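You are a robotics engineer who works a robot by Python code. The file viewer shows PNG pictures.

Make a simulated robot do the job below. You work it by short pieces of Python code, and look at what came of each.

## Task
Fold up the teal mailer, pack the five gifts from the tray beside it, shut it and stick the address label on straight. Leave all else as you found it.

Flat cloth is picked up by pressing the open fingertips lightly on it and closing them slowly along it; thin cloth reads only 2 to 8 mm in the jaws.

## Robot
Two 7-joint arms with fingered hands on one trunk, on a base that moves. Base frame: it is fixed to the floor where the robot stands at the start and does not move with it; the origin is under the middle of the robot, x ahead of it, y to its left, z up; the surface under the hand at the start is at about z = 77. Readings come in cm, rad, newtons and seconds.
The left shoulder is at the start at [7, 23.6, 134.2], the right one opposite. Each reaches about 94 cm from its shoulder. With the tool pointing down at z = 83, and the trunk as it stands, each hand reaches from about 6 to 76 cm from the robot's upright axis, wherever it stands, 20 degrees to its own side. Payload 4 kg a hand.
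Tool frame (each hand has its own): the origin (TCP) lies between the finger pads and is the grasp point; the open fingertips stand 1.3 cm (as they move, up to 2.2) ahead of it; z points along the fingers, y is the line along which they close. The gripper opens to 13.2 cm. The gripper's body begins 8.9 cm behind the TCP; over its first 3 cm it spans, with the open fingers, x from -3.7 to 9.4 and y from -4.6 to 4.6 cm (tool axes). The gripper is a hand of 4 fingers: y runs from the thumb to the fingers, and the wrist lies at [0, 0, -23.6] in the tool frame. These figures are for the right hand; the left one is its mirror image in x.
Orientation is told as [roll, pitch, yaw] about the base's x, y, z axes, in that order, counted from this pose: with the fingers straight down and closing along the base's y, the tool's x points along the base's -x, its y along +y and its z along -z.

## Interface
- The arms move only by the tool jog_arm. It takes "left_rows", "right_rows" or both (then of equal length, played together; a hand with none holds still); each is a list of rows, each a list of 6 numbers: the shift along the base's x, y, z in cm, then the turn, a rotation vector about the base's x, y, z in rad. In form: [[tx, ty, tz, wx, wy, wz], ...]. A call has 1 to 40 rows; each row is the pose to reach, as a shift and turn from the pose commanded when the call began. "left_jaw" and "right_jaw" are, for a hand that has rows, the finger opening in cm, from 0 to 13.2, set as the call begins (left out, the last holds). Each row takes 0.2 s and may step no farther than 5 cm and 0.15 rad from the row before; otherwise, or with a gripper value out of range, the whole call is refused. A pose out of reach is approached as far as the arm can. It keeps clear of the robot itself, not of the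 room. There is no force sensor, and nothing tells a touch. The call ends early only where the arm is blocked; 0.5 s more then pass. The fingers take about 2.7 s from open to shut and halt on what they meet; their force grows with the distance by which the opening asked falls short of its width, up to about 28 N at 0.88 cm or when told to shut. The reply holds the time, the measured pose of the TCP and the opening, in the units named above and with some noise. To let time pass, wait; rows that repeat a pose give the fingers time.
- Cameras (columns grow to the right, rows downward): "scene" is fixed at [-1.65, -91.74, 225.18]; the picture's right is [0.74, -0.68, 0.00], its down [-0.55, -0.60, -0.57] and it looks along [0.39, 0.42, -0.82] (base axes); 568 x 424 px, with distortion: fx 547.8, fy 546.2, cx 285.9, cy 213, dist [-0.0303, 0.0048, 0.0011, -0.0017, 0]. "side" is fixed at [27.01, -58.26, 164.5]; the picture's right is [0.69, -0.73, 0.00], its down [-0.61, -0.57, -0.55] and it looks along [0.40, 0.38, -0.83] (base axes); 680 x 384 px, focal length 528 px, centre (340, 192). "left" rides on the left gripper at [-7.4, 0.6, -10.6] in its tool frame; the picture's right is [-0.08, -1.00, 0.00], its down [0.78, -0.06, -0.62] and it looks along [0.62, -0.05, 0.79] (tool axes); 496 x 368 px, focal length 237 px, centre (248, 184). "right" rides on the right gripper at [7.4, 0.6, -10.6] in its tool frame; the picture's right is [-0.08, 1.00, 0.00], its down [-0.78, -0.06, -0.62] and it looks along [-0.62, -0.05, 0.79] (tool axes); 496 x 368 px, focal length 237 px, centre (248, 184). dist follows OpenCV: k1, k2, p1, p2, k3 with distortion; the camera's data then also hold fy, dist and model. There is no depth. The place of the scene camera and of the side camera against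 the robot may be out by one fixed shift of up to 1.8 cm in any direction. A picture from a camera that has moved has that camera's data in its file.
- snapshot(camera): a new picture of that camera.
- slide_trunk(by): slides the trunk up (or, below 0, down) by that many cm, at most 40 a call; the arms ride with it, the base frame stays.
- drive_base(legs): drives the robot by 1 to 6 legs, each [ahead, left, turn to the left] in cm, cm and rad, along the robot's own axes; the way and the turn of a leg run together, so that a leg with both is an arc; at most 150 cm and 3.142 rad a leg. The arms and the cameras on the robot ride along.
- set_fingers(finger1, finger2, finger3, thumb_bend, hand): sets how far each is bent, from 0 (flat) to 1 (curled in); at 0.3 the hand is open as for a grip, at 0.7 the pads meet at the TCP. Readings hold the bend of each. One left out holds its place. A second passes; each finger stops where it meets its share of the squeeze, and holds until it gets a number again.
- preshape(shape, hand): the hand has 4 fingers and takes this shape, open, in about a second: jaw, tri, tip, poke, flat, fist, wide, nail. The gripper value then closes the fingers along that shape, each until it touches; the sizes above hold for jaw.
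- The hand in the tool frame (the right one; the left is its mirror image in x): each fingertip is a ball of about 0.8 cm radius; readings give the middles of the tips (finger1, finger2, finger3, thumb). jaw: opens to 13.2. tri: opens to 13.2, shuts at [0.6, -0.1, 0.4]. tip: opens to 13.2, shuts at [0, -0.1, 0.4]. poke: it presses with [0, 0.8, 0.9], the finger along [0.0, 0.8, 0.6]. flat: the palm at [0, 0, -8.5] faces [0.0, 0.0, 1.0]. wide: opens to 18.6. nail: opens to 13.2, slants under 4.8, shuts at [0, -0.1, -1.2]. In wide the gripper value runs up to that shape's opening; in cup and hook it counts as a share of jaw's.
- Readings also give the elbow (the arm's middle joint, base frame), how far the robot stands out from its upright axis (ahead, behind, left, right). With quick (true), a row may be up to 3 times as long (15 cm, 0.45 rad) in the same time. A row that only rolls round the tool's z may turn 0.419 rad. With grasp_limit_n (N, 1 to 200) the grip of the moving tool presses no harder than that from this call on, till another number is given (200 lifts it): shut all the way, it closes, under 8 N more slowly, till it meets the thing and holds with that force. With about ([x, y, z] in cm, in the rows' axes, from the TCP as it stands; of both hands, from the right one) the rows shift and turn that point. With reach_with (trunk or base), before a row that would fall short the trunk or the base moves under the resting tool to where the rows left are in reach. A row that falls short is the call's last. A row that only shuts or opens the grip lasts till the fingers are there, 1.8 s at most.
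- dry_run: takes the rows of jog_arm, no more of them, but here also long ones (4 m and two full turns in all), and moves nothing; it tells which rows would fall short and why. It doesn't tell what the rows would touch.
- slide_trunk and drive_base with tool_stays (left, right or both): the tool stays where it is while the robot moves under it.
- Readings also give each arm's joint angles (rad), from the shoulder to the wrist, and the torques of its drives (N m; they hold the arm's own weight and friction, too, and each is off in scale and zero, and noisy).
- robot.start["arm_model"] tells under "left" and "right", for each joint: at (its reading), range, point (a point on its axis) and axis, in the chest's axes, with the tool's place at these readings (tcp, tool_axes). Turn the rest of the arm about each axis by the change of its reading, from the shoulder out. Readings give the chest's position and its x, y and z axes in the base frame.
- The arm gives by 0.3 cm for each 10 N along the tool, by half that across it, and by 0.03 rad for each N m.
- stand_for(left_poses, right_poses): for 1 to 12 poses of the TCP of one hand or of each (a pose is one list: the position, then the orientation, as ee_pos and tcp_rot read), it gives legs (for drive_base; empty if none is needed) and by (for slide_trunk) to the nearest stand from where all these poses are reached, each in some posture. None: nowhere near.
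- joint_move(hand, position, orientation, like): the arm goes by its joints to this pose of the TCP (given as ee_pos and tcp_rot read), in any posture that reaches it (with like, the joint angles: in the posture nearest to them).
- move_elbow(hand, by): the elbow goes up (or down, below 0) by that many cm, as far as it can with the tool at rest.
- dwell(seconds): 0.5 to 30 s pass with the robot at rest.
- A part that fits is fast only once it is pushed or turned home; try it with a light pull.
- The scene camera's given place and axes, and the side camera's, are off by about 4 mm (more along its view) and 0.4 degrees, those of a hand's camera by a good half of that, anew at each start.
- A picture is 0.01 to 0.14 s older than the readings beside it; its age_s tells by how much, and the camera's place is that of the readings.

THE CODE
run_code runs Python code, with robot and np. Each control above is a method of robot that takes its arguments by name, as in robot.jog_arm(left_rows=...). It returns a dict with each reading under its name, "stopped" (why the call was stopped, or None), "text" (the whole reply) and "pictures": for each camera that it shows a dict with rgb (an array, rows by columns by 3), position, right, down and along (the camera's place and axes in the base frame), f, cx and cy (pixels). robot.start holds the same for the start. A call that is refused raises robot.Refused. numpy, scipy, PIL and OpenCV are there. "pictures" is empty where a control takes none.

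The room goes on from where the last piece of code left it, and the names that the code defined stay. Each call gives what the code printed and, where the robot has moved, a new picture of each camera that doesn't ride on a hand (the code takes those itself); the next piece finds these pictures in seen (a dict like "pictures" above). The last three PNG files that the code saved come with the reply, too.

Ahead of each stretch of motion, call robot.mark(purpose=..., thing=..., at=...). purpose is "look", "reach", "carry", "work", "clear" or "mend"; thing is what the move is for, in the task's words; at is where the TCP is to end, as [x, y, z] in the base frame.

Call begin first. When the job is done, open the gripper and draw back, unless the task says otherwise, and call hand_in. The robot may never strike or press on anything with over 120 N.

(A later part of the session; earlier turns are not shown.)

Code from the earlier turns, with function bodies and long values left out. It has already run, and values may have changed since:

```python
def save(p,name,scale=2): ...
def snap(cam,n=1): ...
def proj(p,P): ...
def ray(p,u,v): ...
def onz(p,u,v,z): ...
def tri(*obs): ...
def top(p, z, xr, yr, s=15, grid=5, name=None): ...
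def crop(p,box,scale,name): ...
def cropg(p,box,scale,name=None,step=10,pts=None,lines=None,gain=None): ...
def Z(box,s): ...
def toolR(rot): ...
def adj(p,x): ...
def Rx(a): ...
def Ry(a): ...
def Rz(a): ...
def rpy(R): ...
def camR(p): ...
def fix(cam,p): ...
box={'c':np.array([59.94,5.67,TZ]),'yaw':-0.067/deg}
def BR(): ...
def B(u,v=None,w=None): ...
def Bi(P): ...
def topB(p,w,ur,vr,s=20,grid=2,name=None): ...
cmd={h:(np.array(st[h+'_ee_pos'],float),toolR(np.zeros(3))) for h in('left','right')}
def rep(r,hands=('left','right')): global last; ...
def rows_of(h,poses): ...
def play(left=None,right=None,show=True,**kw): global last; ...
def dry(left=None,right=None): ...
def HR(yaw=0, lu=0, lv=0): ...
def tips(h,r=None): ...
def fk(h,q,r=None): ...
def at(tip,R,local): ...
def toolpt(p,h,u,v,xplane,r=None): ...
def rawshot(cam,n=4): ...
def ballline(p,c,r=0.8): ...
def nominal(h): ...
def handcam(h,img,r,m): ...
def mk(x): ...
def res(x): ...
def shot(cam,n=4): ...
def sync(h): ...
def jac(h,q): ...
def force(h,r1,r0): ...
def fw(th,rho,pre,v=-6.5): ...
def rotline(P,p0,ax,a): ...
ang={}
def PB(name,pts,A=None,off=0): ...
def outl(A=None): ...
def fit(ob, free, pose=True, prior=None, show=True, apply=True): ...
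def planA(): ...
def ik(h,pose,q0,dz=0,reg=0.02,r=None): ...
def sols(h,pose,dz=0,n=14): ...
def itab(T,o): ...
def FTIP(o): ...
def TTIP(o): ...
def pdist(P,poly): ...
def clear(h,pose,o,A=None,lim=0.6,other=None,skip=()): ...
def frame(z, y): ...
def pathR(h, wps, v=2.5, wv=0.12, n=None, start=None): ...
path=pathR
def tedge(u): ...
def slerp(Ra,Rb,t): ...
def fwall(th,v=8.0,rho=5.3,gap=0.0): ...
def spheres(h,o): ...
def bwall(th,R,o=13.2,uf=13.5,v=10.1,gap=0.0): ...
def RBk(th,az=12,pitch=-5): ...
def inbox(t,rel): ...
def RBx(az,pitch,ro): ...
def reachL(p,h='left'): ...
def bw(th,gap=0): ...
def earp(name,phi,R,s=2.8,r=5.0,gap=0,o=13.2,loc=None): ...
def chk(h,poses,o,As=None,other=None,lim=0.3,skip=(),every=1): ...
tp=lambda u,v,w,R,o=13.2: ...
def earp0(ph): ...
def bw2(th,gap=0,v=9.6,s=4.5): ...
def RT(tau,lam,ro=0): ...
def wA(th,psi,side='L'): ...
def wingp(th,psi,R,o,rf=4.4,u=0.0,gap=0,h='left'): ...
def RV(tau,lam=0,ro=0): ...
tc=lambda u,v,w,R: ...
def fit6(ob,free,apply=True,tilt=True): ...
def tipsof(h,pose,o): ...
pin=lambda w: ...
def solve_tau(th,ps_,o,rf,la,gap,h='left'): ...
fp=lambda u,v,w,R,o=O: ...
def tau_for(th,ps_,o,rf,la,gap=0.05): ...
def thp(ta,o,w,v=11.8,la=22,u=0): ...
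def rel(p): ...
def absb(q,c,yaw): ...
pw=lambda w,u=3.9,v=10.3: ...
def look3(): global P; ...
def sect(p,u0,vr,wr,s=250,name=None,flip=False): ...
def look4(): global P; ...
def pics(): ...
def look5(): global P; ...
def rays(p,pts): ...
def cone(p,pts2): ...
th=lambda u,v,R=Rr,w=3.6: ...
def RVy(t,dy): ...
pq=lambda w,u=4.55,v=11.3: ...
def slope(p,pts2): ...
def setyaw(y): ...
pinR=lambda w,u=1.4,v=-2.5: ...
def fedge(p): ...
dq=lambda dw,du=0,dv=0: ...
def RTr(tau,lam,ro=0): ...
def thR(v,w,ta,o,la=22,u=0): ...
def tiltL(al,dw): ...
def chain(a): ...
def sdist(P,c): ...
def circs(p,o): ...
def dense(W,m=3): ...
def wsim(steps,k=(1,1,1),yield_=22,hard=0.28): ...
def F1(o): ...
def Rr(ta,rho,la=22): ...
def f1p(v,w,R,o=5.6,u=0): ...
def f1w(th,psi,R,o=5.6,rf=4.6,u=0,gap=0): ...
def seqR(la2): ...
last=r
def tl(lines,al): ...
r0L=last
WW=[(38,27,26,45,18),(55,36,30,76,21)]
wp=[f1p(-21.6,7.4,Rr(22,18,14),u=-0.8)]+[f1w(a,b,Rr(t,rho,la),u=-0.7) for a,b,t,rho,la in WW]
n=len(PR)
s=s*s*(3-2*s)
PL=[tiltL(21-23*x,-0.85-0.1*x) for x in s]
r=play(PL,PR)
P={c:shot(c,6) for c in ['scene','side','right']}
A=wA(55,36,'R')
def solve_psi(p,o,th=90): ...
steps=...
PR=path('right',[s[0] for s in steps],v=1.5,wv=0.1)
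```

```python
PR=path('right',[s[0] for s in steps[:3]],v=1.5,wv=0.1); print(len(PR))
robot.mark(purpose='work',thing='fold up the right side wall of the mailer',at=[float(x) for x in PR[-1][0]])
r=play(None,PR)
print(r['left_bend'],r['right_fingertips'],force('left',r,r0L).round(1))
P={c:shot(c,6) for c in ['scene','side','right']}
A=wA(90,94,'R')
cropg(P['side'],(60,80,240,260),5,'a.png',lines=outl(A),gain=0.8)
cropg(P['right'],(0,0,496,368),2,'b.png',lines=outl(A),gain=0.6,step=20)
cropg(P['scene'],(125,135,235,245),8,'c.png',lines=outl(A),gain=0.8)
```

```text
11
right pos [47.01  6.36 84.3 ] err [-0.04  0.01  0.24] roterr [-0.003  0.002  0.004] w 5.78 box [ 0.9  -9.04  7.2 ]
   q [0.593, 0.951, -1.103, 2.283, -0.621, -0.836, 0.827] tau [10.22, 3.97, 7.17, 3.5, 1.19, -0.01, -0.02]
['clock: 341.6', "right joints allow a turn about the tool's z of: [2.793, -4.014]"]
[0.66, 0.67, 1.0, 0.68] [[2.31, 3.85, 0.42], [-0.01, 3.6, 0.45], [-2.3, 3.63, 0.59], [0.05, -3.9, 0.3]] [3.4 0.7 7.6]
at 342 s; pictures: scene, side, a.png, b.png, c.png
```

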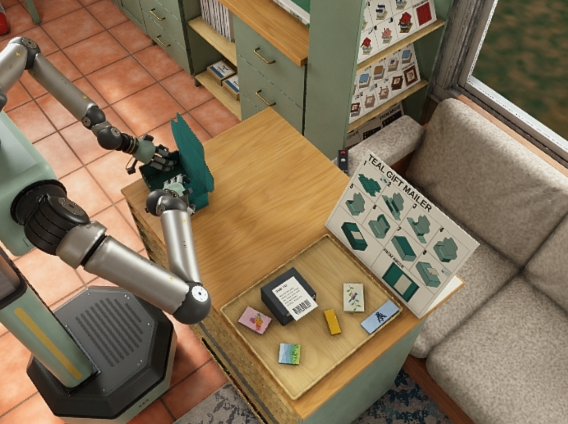

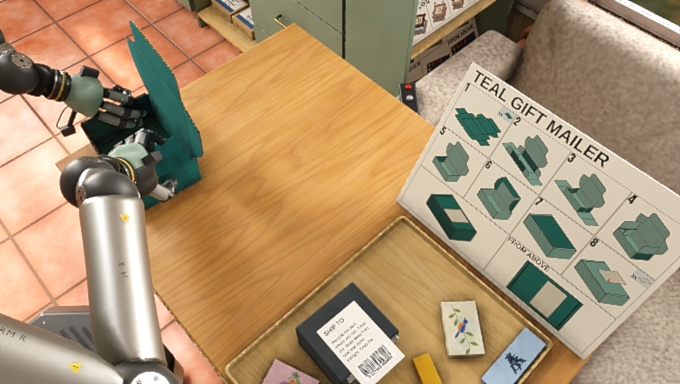

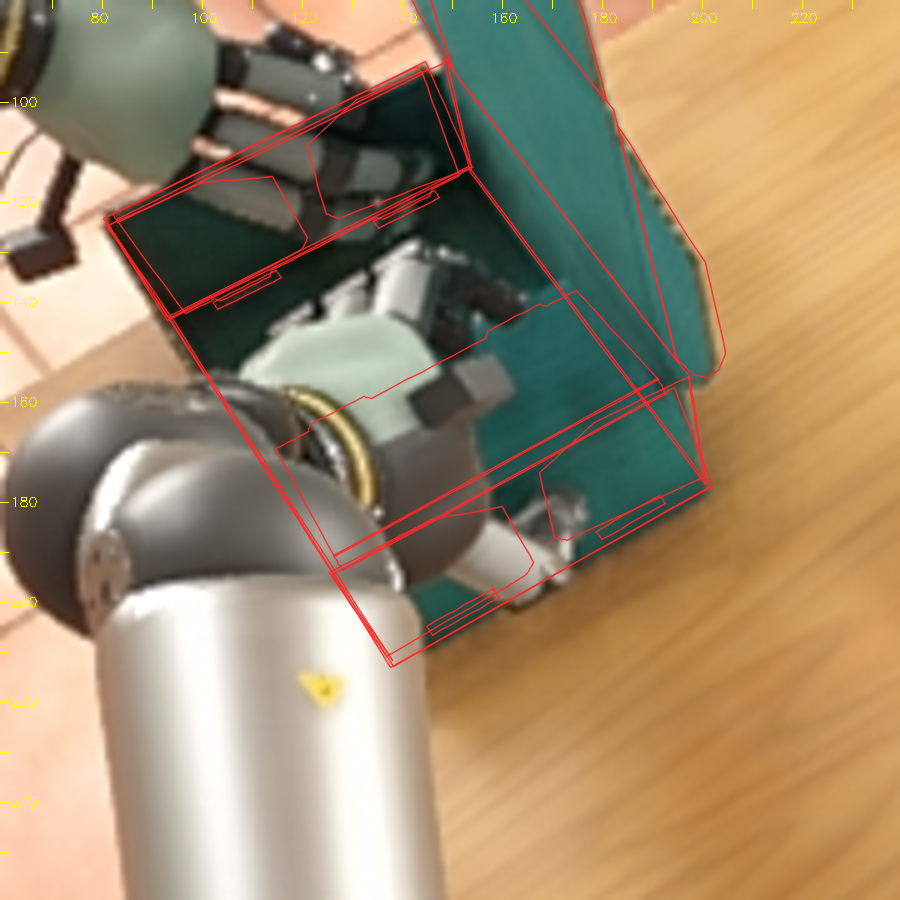

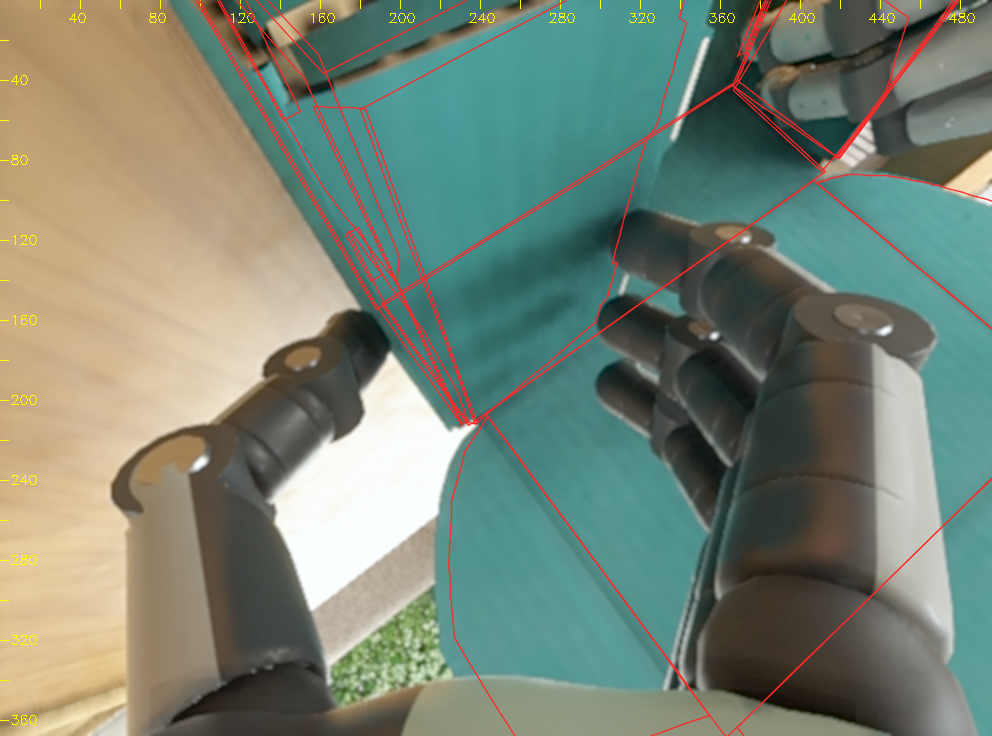

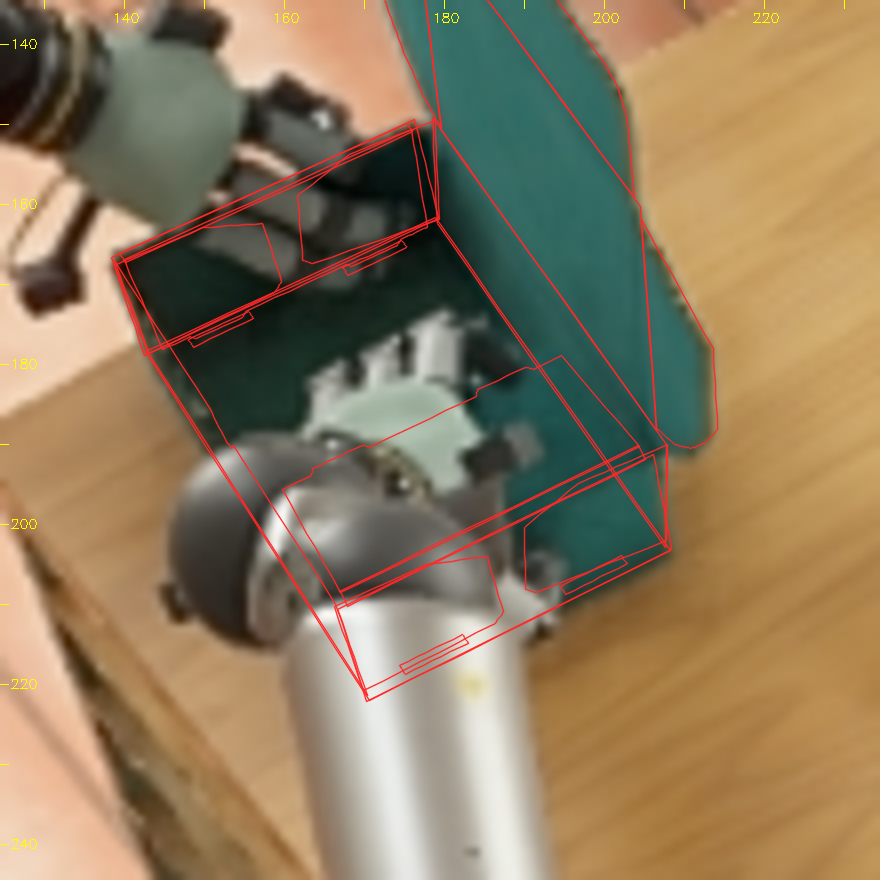

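```python
cropg(P['right'],(90,0,290,130),5,'a.png',gain=0.6,step=10)
cropg(P['right'],(180,60,440,260),4,'b.png',gain=0.6,step=10)
cropg(P['side'],(130,120,220,215),10,'c.png',gain=0.6,step=10)
print(Bi(P['right']['position']))
```

```text
[-10.545 -11.782  12.228]
at 342 s; pictures: a.png, b.png, c.png
```

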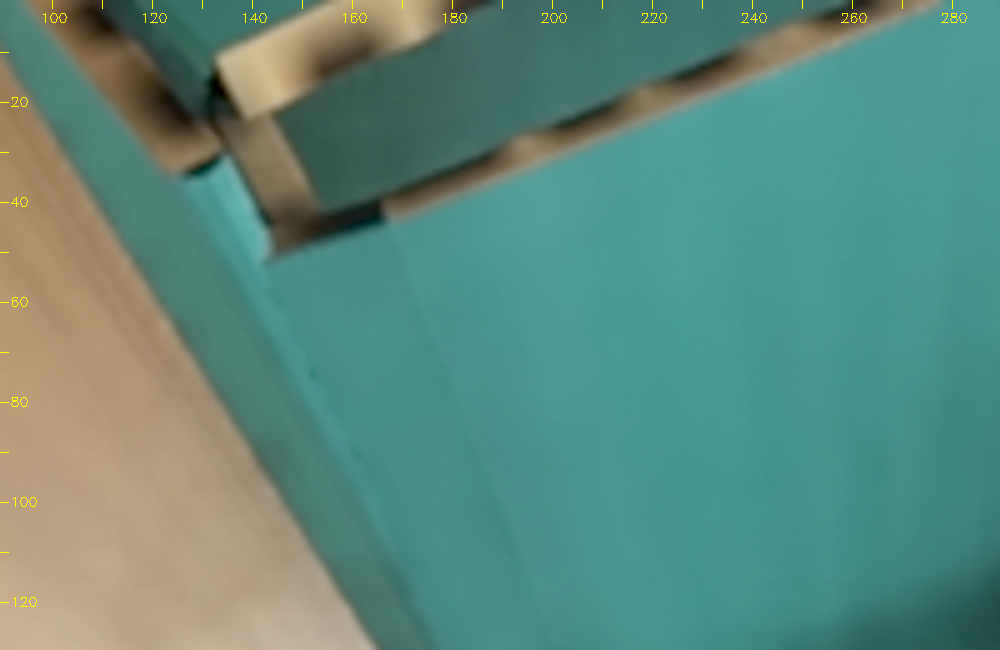

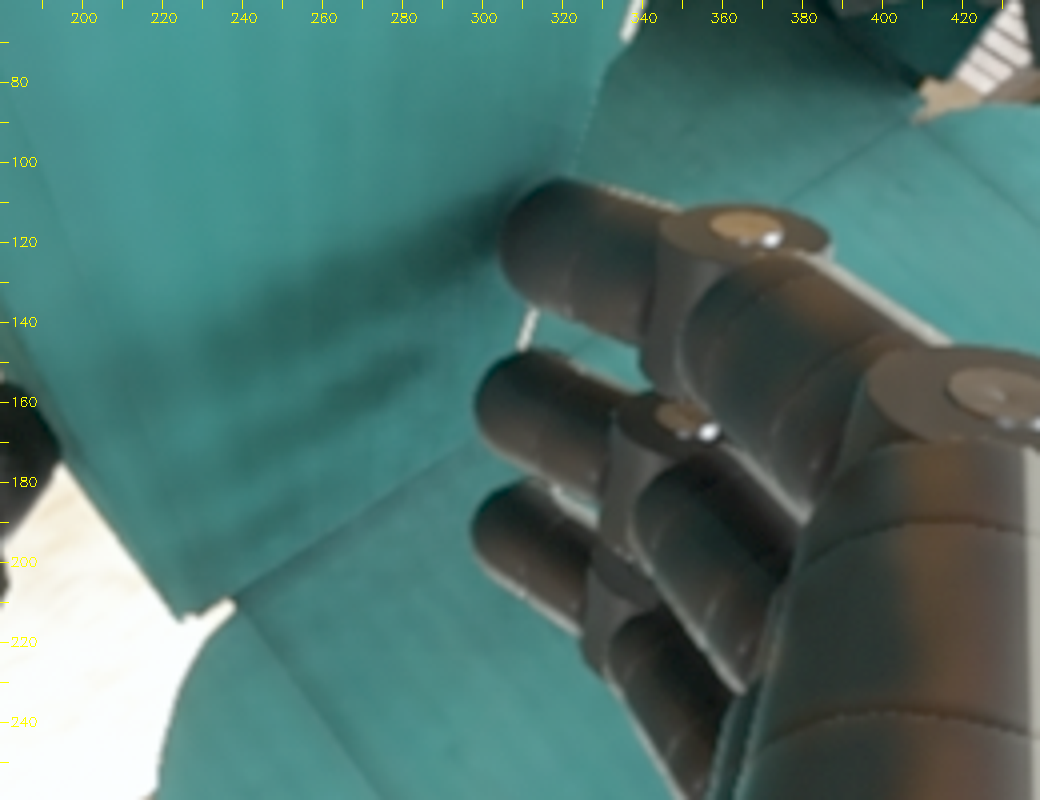

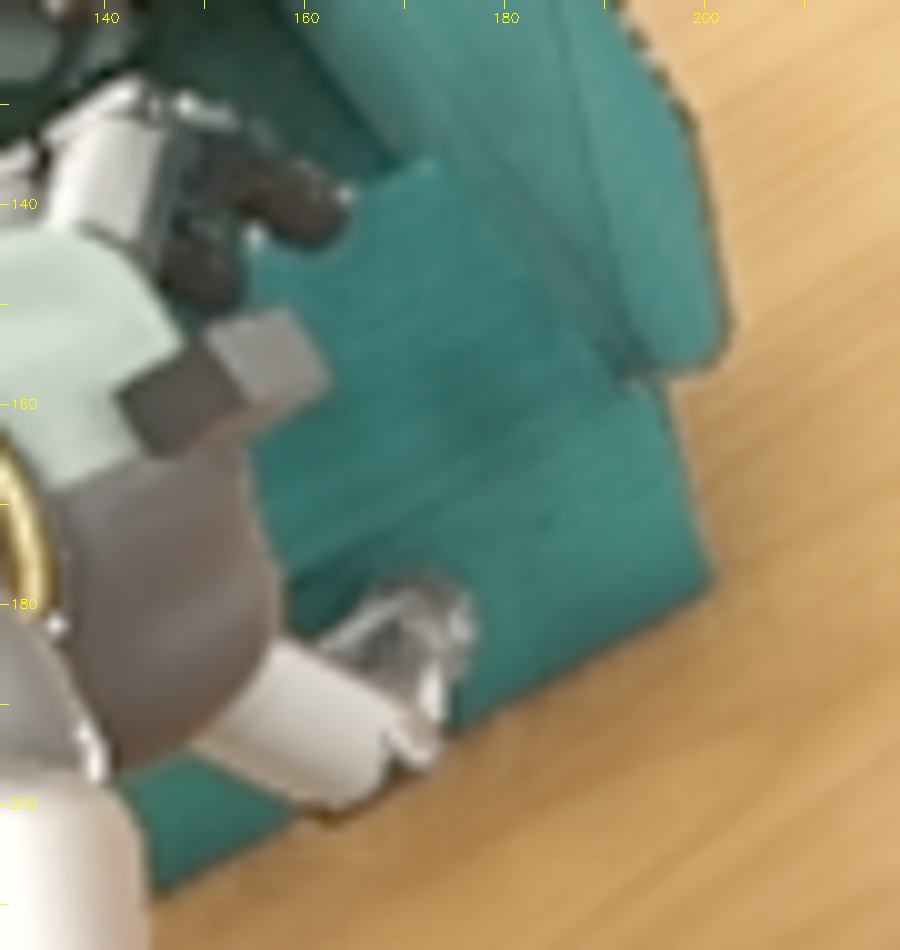

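```python
S_,R_=P['side'],P['right']
ang.update(oR=90,sR=80,iR=10)
ob=[(R_,(133,11),'F',[(-13.5,-10.5)]),(R_,(128,32),'oR',[(-7.03,-17.35)]),(R_,(166.5,42),'sR',[(-6.65,-18)]),(R_,(145,49),'sR',[(-6.65,-17.35)]),(R_,(225,214),'oR',[(7.03,-17.35)]),
(R_,(238,211),'lid',[(13.45,-9.65)]),(R_,(409,89),'lid',[(13.45,9.65)]),(S_,(200.5,177),'oR',[(7.03,-10.8)]),(S_,(172.5,135.3),'iR',[(6.3,-24.25)]),(S_,(146,208),'oR',[(-7.03,-10.8),(7.03,-10.8)]),(S_,(81.3,122.5),'F',[(-13.5,10.5)]),(R_,(276,0),'iR',[(-6.65,-18),(-6.3,-24.25)])]
fit6(ob,['F','Bk','oR','sR','iR'],apply=False,tilt=True)
fit6(ob,['F','Bk','oR','sR','iR'],apply=True,tilt=False)
print(Bi(tips('right')).round(2),Bi(tips('left')).round(2))
```

```text
c [47.24 15.1  77.35] yaw -10.15 roll,pitch [0.4 0.2] {'F': 85.4, 'Bk': 85.2, 'oR': 90.2, 'sR': 67.8, 'iR': 18.4} res [ 0.2  0.1  4.1  0.1 -0.1  0.1 -7.7 -0.7  1.1  2.  -0.2 -2.1  0.1  0.6  0.5  1.7  0.3  1.5 -1.   0.  -3.4  2.5 -0.3  0. ]
c [47.35 15.09 77.1 ] yaw -10.0 roll,pitch [ 0. -0.] {'F': 85.2, 'Bk': 84.7, 'oR': 90.2, 'sR': 66.7, 'iR': 18.8} res [ 0.3  0.   5.1  0.4 -0.3  0.1 -6.9 -1.   1.1  0.3 -0.4 -3.5 -2.7 -0.6  1.2  1.7  0.8  1.4 -1.6  0.  -2.6  3.4 -0.3  0. ]
[[ -0.68  -4.65   8.11]
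 [  1.37  -5.45   8.88]
 [  3.45  -5.95   9.71]
 [  1.31 -11.74   4.79]] [[ 3.31  9.13  1.39]
 [ 4.7   9.67  3.13]
 [ 2.7  14.27  7.75]
 [ 4.66 11.81  2.8 ]]
at 342 s; pictures: none, as the robot has not moved
```

```python
def solve_psi(p,o,th=90,s1=62):
    T,rr=tipsof('right',p,o)
    for psi in np.arange(70,181,1.):
        Pc=chain([th,s1,psi-s1]); d=[sdist(Pc,np.array([-T[i,1],T[i,2]])) for i in range(2)]
        if min(x[0] for x in d)>0.9: return psi,[(round(x[0]-0.9,1),round(x[2],1)) for x in d]
    return 180,None
def curl(p): return Bi(p[0]+np.array([[-2.3,0.8,0.5],[-2.3,-0.6,-0.1],[-2.3,-1.7,-1.6],[-2.3,-2.07,-4.83]])@p[1].T).round(1).tolist()
for t,o,w,la,u in [(58,4.4,5.3,35,1.2),(62,3.0,6.0,42,1.1),(72,3.0,5.6,41,1.1),(82,3.0,5.1,40,1.1),(92,3.0,4.5,40,1.1),(90,3.0,4.2,40,1.1)]:
    p=thR(-11.8,w,t,o,la,u); ps_,inf=solve_psi(p,o); T=tipsof('right',p,o)[0]
    A=dict(ang,oR=90,sR=62,iR=ps_-62)
    print(t,ps_,inf,'TCP',Bi(p[0]).round(1),T[[0,3]].round(1).tolist(),{k:v for k,v in clear('right',p,o,A,1.0).items() if not k.startswith(('f3','thtip','f1tip'))})
    if t==62: print('   curl',curl(p))
```

```text
58 97.0 [(0.0, 4.3), (1.1, 3.5)] TCP [ 1.  -9.3  7.3] [[-0.6, -5.9, 7.4], [1.2, -11.8, 5.3]] {'thdist/eBR': 0.66, 'thdist/oR': 0.36, 'thdist/sR': 0.78, 'f1dist/iR': 0.5}
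62 109.0 [(0.1, 3.2), (1.1, 2.1)] TCP [ 0.8 -9.8  7.4] [[-0.6, -6.9, 6.8], [1.1, -11.8, 6.0]] {'thdist/eBR': 0.82, 'thdist/oR': 0.36, 'thdist/sR': 0.44, 'f1dist/iR': 0.49}
   curl [[2.9, -9.6, 8.8], [2.5, -11.1, 8.6], [1.5, -12.6, 9.0], [-0.7, -14.0, 11.0]]
72 127.0 [(0.0, 3.6), (0.9, 2.3)] TCP [ 0.8 -9.6  6.7] [[-0.6, -6.8, 5.6], [1.1, -11.8, 5.6]] {'thdist/eBR': 0.68, 'thdist/oR': 0.32, 'thdist/sR': 0.56, 'f1dist/iR': 0.49, 'f2tip/iR': 0.9}
82 142.0 [(0.0, 4.2), (0.8, 2.9)] TCP [ 0.8 -9.4  5.8] [[-0.6, -6.9, 4.2], [1.1, -11.8, 5.1]] {'thdist/eBR': 0.58, 'thdist/oR': 0.27, 'thdist/sR': 0.8, 'f1dist/iR': 0.48, 'f2tip/iR': 0.78}
92 154.0 [(0.1, 5.1), (0.8, 3.8)] TCP [ 0.8 -9.3  4.7] [[-0.6, -7.1, 2.8], [1.1, -11.8, 4.5]] {'thdist/eBR': 0.52, 'thdist/oR': 0.22, 'thdist/sR': 0.94, 'f1dist/iR': 0.5, 'f2tip/iR': 0.76}
90 154.0 [(0.1, 5.3), (0.7, 3.9)] TCP [ 0.8 -9.3  4.5] [[-0.6, -7.1, 2.7], [1.1, -11.8, 4.2]] {'thdist/eBR': 0.53, 'thdist/oR': 0.23, 'f1dist/iR': 0.49, 'f2tip/iR': 0.7}
at 342 s; pictures: none, as the robot has not moved
```

```python
pA=thR(-11.8,5.95,62,3.0,42,1.1)
PR=path('right',[pA],n=6)
PL=[(cmd['left'][0]+[0,0,-0.35],cmd['left'][1])]
robot.mark(purpose='work',thing='fold the right inner wall down into the mailer',at=[float(x) for x in pA[0]])
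rRb=last
r=play(PL,PR,right_jaw=3.0,grasp_limit_n=26)
print(r['right_bend'],r['right_fingertips'],force('left',r,r0L).round(1)); print(Bi(tips('right')).round(2))
P={c:shot(c,6) for c in ['side','right']}
A=dict(ang,oR=90,sR=62,iR=47)
cropg(P['side'],(60,80,240,260),5,'a.png',lines=outl(A),gain=0.8)
cropg(P['right'],(0,0,496,368),2,'b.png',lines=outl(A),gain=0.6,step=20)
```

```text
left pos [53.74 25.03 80.2 ] err [0.05 0.01 0.84] roterr [-0.02  -0.003  0.005] w 1.79 box [ 4.56 10.9   3.1 ]
   q [1.347, 0.81, -2.119, 2.065, -0.058, -0.822, 0.449] tau [7.05, 0.72, 2.21, 0.9, -2.59, 1.0, -0.06]
right pos [46.34  5.45 84.51] err [-0.13  0.12  0.03] roterr [-0.003  0.003  0.002] w 4.36 box [ 0.68 -9.67  7.41]
   q [0.524, 0.906, -1.412, 2.337, 0.377, -1.15, -0.021] tau [9.82, 4.05, 6.89, 4.43, 1.07, -0.07, -0.05]
['clock: 343.4', "left joints allow a turn about the tool's z of: [3.665, -4.189]", "right joints allow a turn about the tool's z of: [4.189, -4.363]"]
[0.55, 0.59, 0.58, 0.57] [[2.3, 3.31, 0.47], [0.05, 2.66, 0.5], [-2.32, 2.71, 0.52], [0.01, -2.91, 0.32]] [ 3.8  2.  14.6]
[[ -0.73  -5.87   7.29]
 [  0.97  -7.13   8.29]
 [  2.75  -7.82   9.7 ]
 [  0.88 -12.13   5.84]]
at 343 s; pictures: scene, side, a.png, b.png
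```

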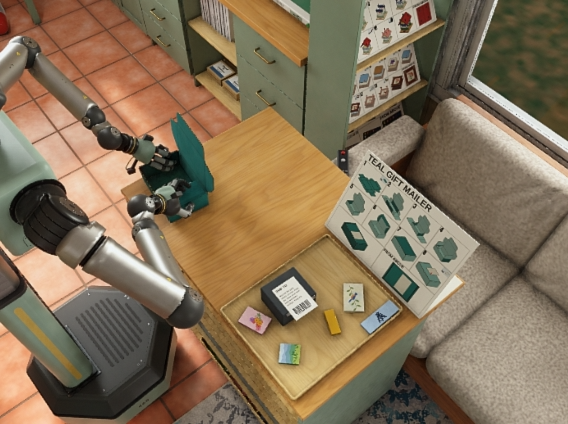

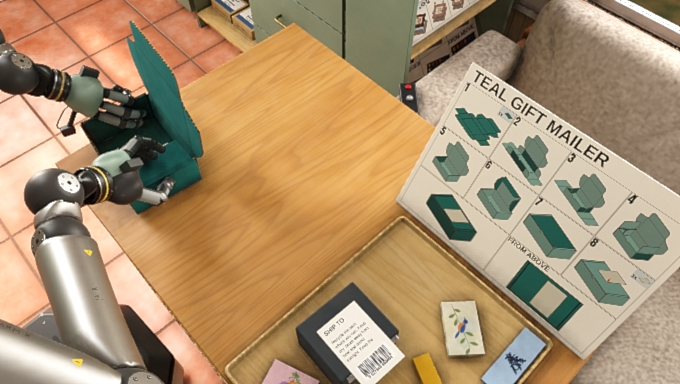

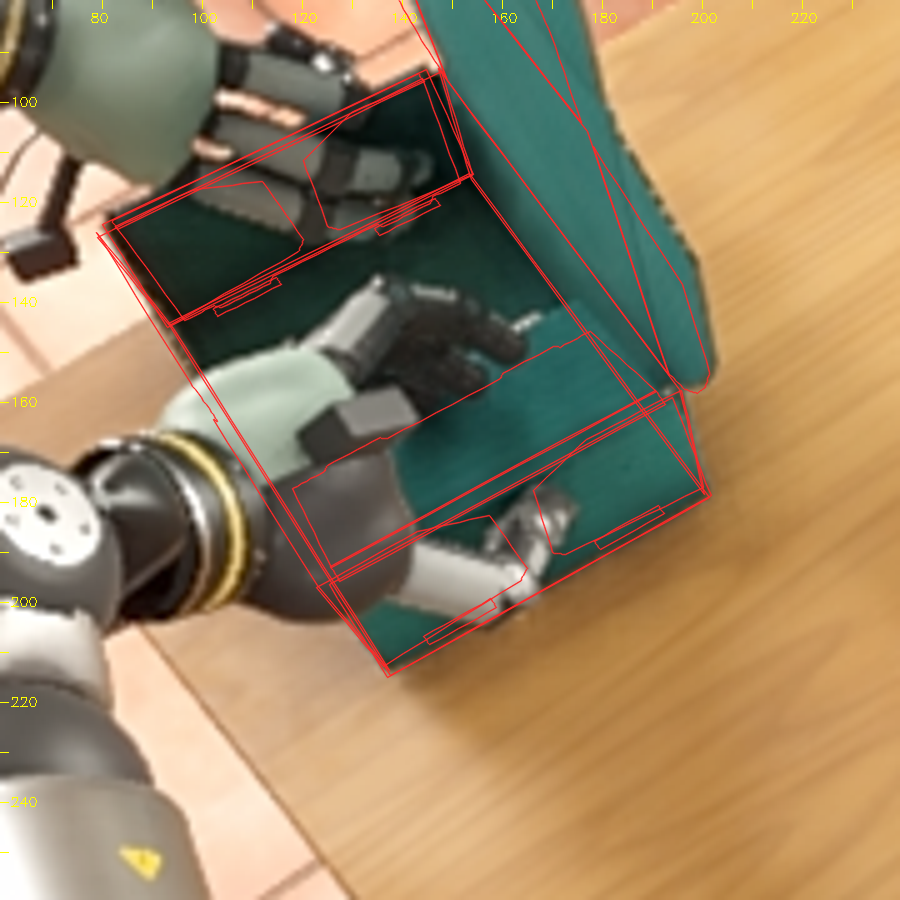

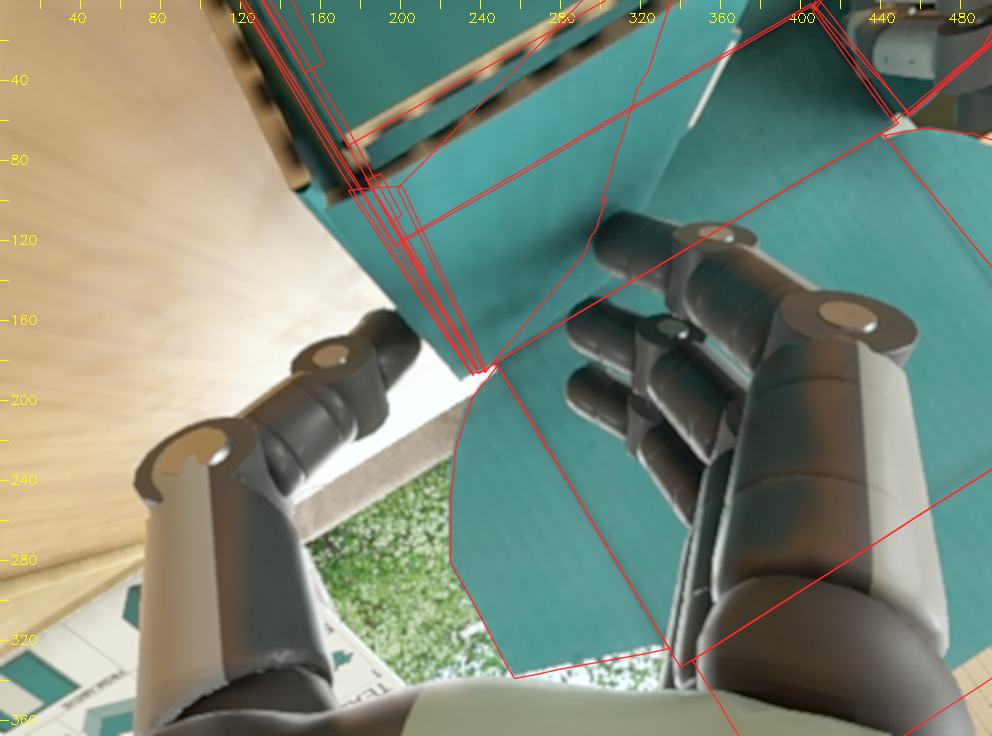

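```python
r=robot.set_fingers(hand='right',finger1=0.6,finger2=0.6,finger3=1.0,thumb_bend=0.6); last=r
print(r['right_bend'],r['right_fingertips']); print(Bi(tips('right')).round(2), r['right_joint torques'])
P={c:shot(c,6) for c in ['side','right']}
cropg(P['side'],(60,80,240,260),5,'a.png',lines=outl(A),gain=0.8)
cropg(P['right'],(0,0,496,368),2,'b.png',lines=outl(A),gain=0.6,step=20)
```

```text
[0.59, 0.6, 0.83, 0.57] [[2.3, 2.61, 0.48], [-0.09, 2.43, 0.52], [-2.32, -1.27, -1.27], [0.06, -2.78, 0.15]]
[[ -0.8   -6.34   7.04]
 [  1.01  -7.24   8.34]
 [  1.47 -11.83   9.1 ]
 [  0.64 -11.92   6.06]] [8.06, 3.89, 5.92, 5.09, 0.8, -0.26, -0.12]
at 345 s; pictures: scene, side, a.png, b.png
```

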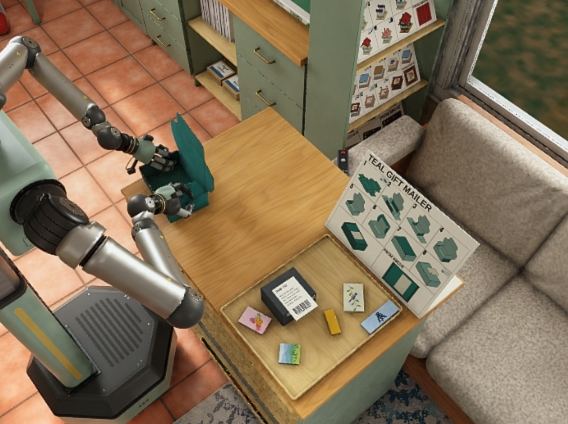

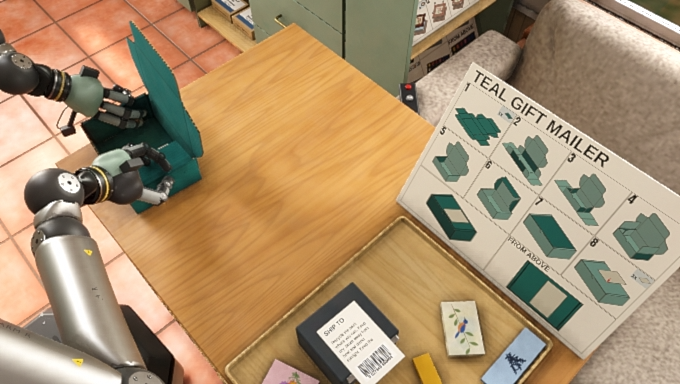

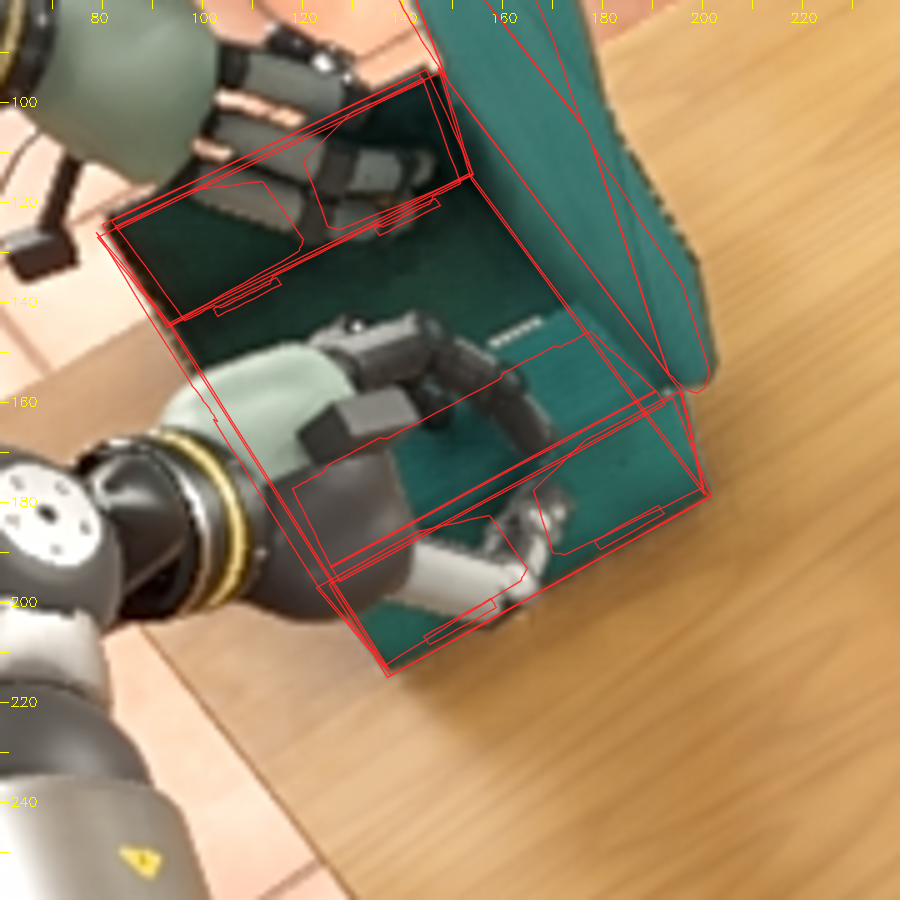

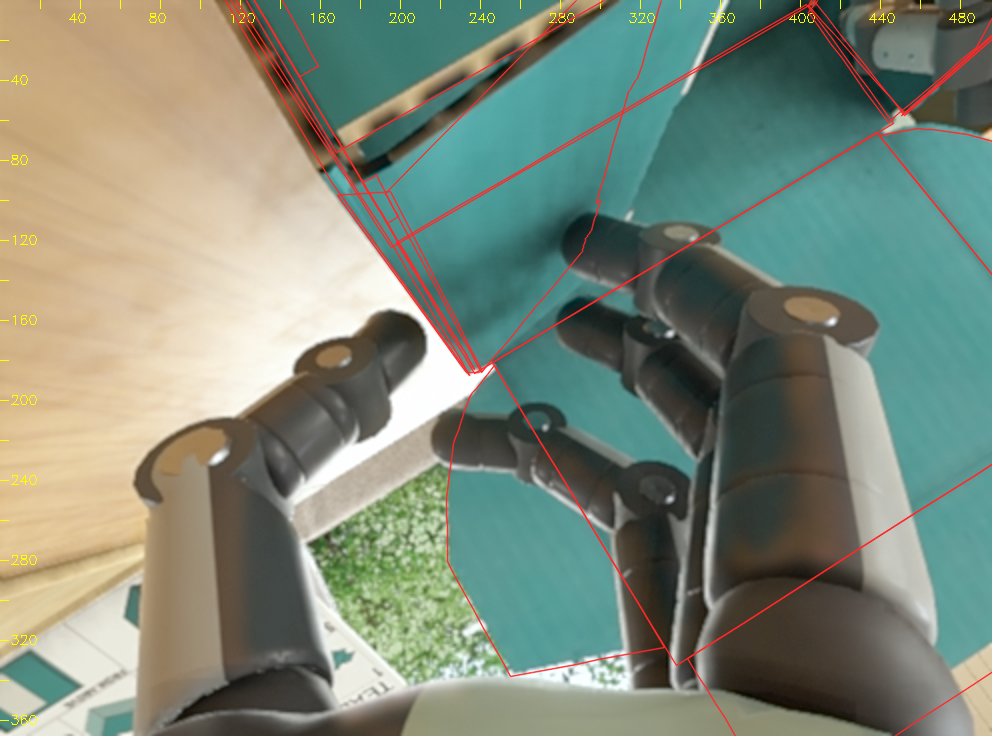

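```python
r=robot.dry_run(right_rows=[[0,0,0,0,0,0]]); print(r['text'][:600]); print(r.keys())
p=shot('right',4); cropg(p,(0,0,496,368),2,'b.png',gain=0.6,step=20)
```

```text
every row is in reach
right fingertips at the last pose, as now bent (base frame): [[45.7, 8.7, 84.0], [47.2, 7.5, 85.2], [46.9, 2.9, 86.1], [46.2, 2.9, 83.0]]
dict_keys(['stopped', 'text', 'every row is in reach', 'right fingertips at the last pose, as now bent (base frame)', 'pictures'])
at 345 s; pictures: scene, side, b.png
```

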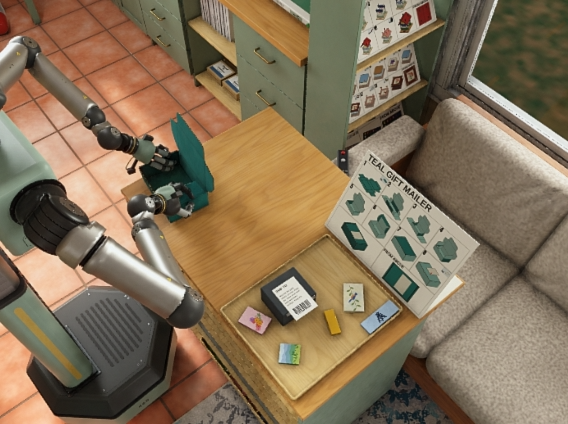

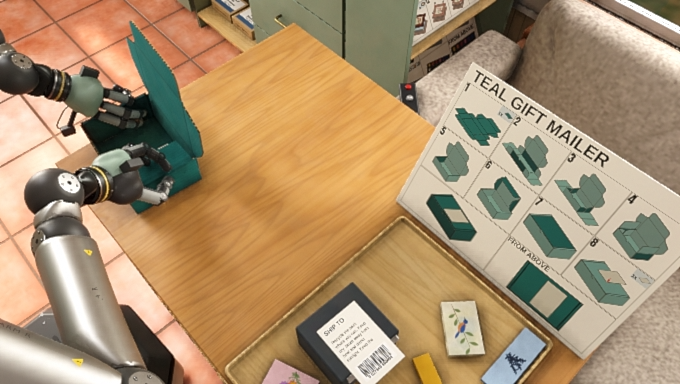

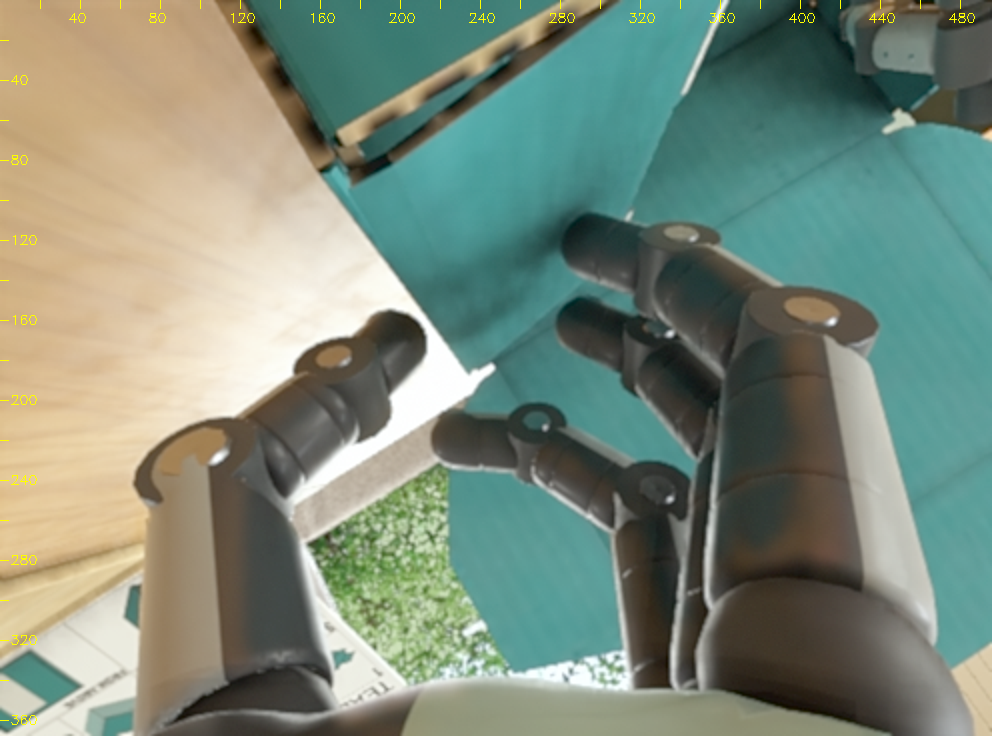

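```python
TH=np.array([0,-2.72,0.25])
def thA(ta,w,la=40,v=-11.8,u=0.9): return at(B([u,v,w]),RTr(ta,la),TH)
PR=path('right',[thA(72,5.7,41),thA(83,5.3)],n=5)
robot.mark(purpose='work',thing='fold the right inner wall down into the mailer',at=[float(x) for x in PR[-1][0]])
r=play(None,PR)
print(r['right_bend'],r['right_fingertips'],force('left',r,r0L).round(1)); print(Bi(tips('right')).round(2))
P={c:shot(c,6) for c in ['side','right']}
A=dict(ang,oR=90,sR=62,iR=73)
cropg(P['side'],(60,80,240,260),5,'a.png',lines=outl(A),gain=0.8)
cropg(P['right'],(0,0,496,368),2,'b.png',lines=outl(A),gain=0.6,step=20)
```

```text
right pos [46.3   5.98 83.29] err [-0.2   0.    0.37] roterr [-0.001  0.002 -0.001] w 4.07 box [ 0.54 -9.16  6.19]
   q [0.607, 0.702, -1.414, 2.255, 0.258, -1.571, -0.164] tau [10.71, -0.08, 6.17, 4.17, 0.55, 0.19, -0.03]
['clock: 346.2', "right joints allow a turn about the tool's z of: [3.665, -3.491]"]
[0.59, 0.6, 0.98, 0.61] [[2.35, 2.5, 0.47], [-0.09, 2.43, 0.52], [-2.29, -2.31, -3.88], [0.0, -2.61, 0.43]] [ 3.4  2.  15.1]
[[ -0.95  -6.45   4.64]
 [  0.95  -6.7    6.14]
 [ -0.19 -11.99  10.32]
 [  0.82 -11.71   5.55]]
at 346 s; pictures: scene, side, a.png, b.png
```

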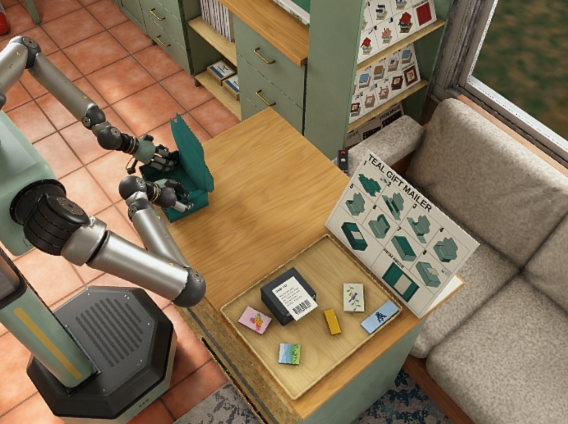

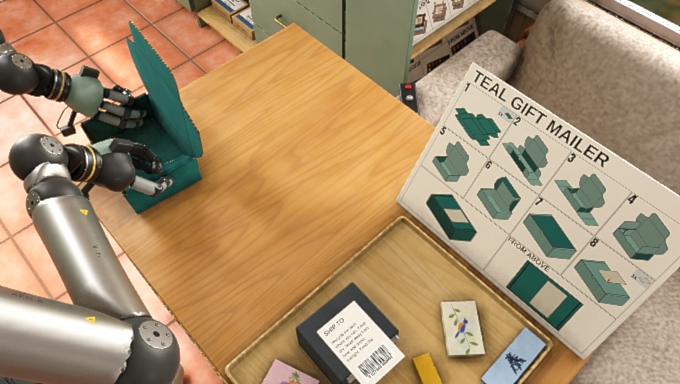

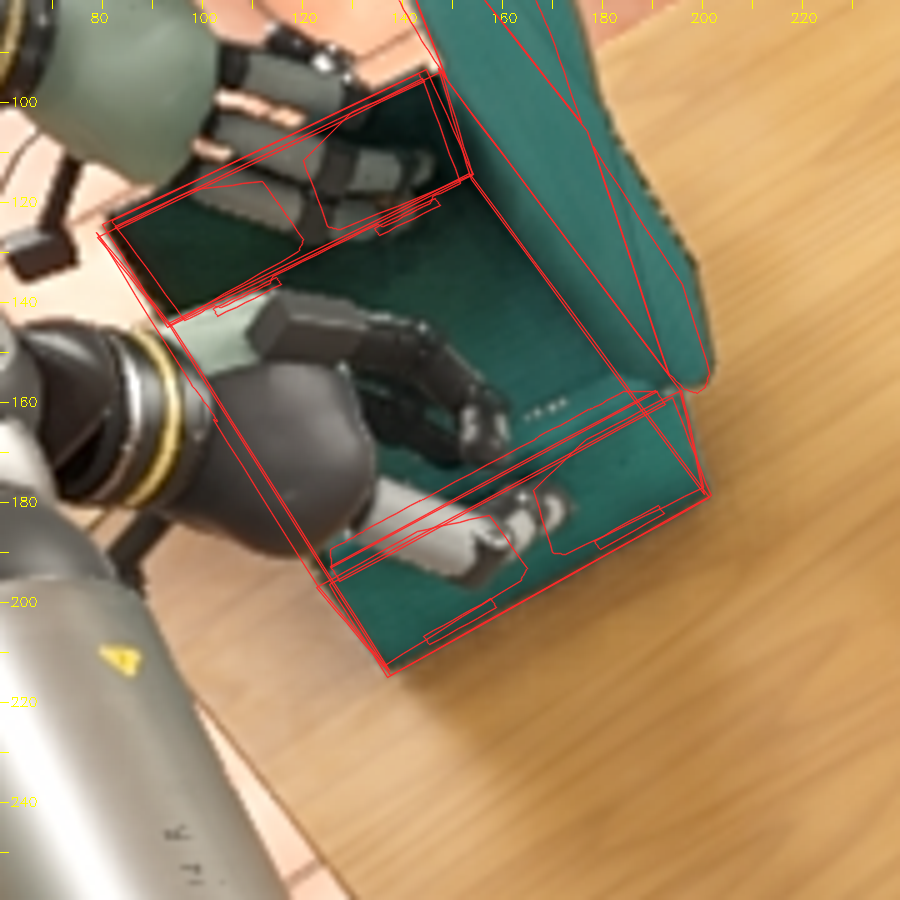

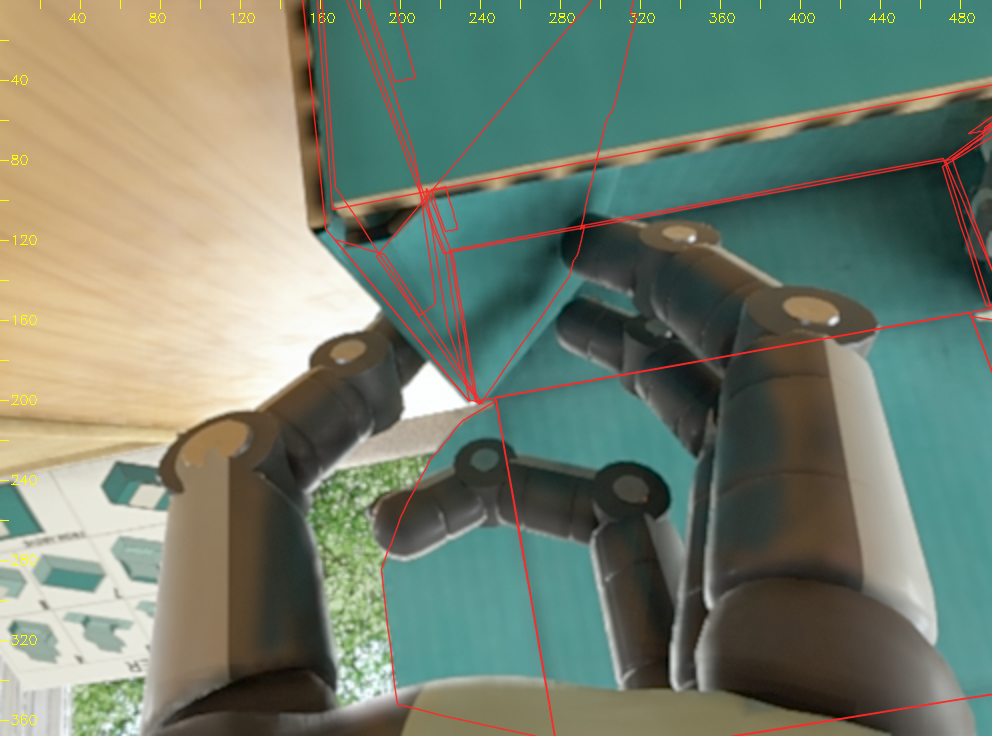

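```python
PR=path('right',[thA(90,4.9,40,v=-11.95),tc(0.8,-10.2,4.65,RTr(91,40))],n=4)
robot.mark(purpose='work',thing='press the right inner wall out against the ears',at=[float(x) for x in PR[-1][0]])
r=play(None,PR,grasp_limit_n=22)
print(r['right_bend'],r['right_fingertips']); print(Bi(tips('right')).round(2))
r=robot.set_fingers(hand='right',finger1=0.72,finger2=0.75,thumb_bend=0.72); rep(r,['right'])
print(r['right_bend'],r['right_fingertips'],force('left',r,r0L).round(1)); print(Bi(tips('right')).round(2))
P={c:shot(c,6) for c in ['side','right']}
A=dict(ang,oR=90,sR=68,iR=110)
cropg(P['side'],(60,80,240,260),5,'a.png',lines=outl(A),gain=0.8)
cropg(P['right'],(0,0,496,368),2,'b.png',lines=outl(A),gain=0.6,step=20)
```

```text
right pos [46.2   4.94 81.84] err [-0.17  0.03  0.09] roterr [-0.001  0.002 -0.   ] w 4.18 box [  0.63 -10.2    4.74]
   q [0.654, 0.66, -1.468, 2.203, 0.195, -1.67, -0.155] tau [10.58, 1.85, 7.29, 3.81, 0.76, -0.95, -0.12]
['clock: 347.3', "right joints allow a turn about the tool's z of: [3.665, -3.316]"]
[0.59, 0.6, 1.0, 0.6] [[2.26, 2.66, 0.54], [-0.09, 2.43, 0.52], [-2.29, -2.17, -4.44], [0.0, -2.61, 0.43]]
[[ -0.76  -7.57   2.83]
 [  1.03  -7.78   4.35]
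 [ -0.46 -12.27   9.66]
 [  0.9  -12.82   4.46]]
right pos [46.15  4.76 81.79] err [-0.22 -0.15  0.04] roterr [-0.005  0.003 -0.006] w 2.75 box [  0.61 -10.39   4.69]
   q [0.653, 0.663, -1.466, 2.203, 0.197, -1.674, -0.157] tau [11.38, -0.51, 7.65, 5.36, 0.74, 0.73, -0.13]
['clock: 348.5']
[0.6, 0.65, 1.0, 0.69] [[2.31, 2.28, 0.72], [0.0, 1.61, 0.38], [-2.29, -2.17, -4.44], [-0.01, -1.27, 0.43]] [ 3.8  2.2 14.3]
[[ -0.69  -8.15   2.6 ]
 [  0.86  -8.78   4.36]
 [ -0.49 -12.44   9.61]
 [  0.88 -11.66   4.4 ]]
at 349 s; pictures: scene, side, a.png, b.png
```

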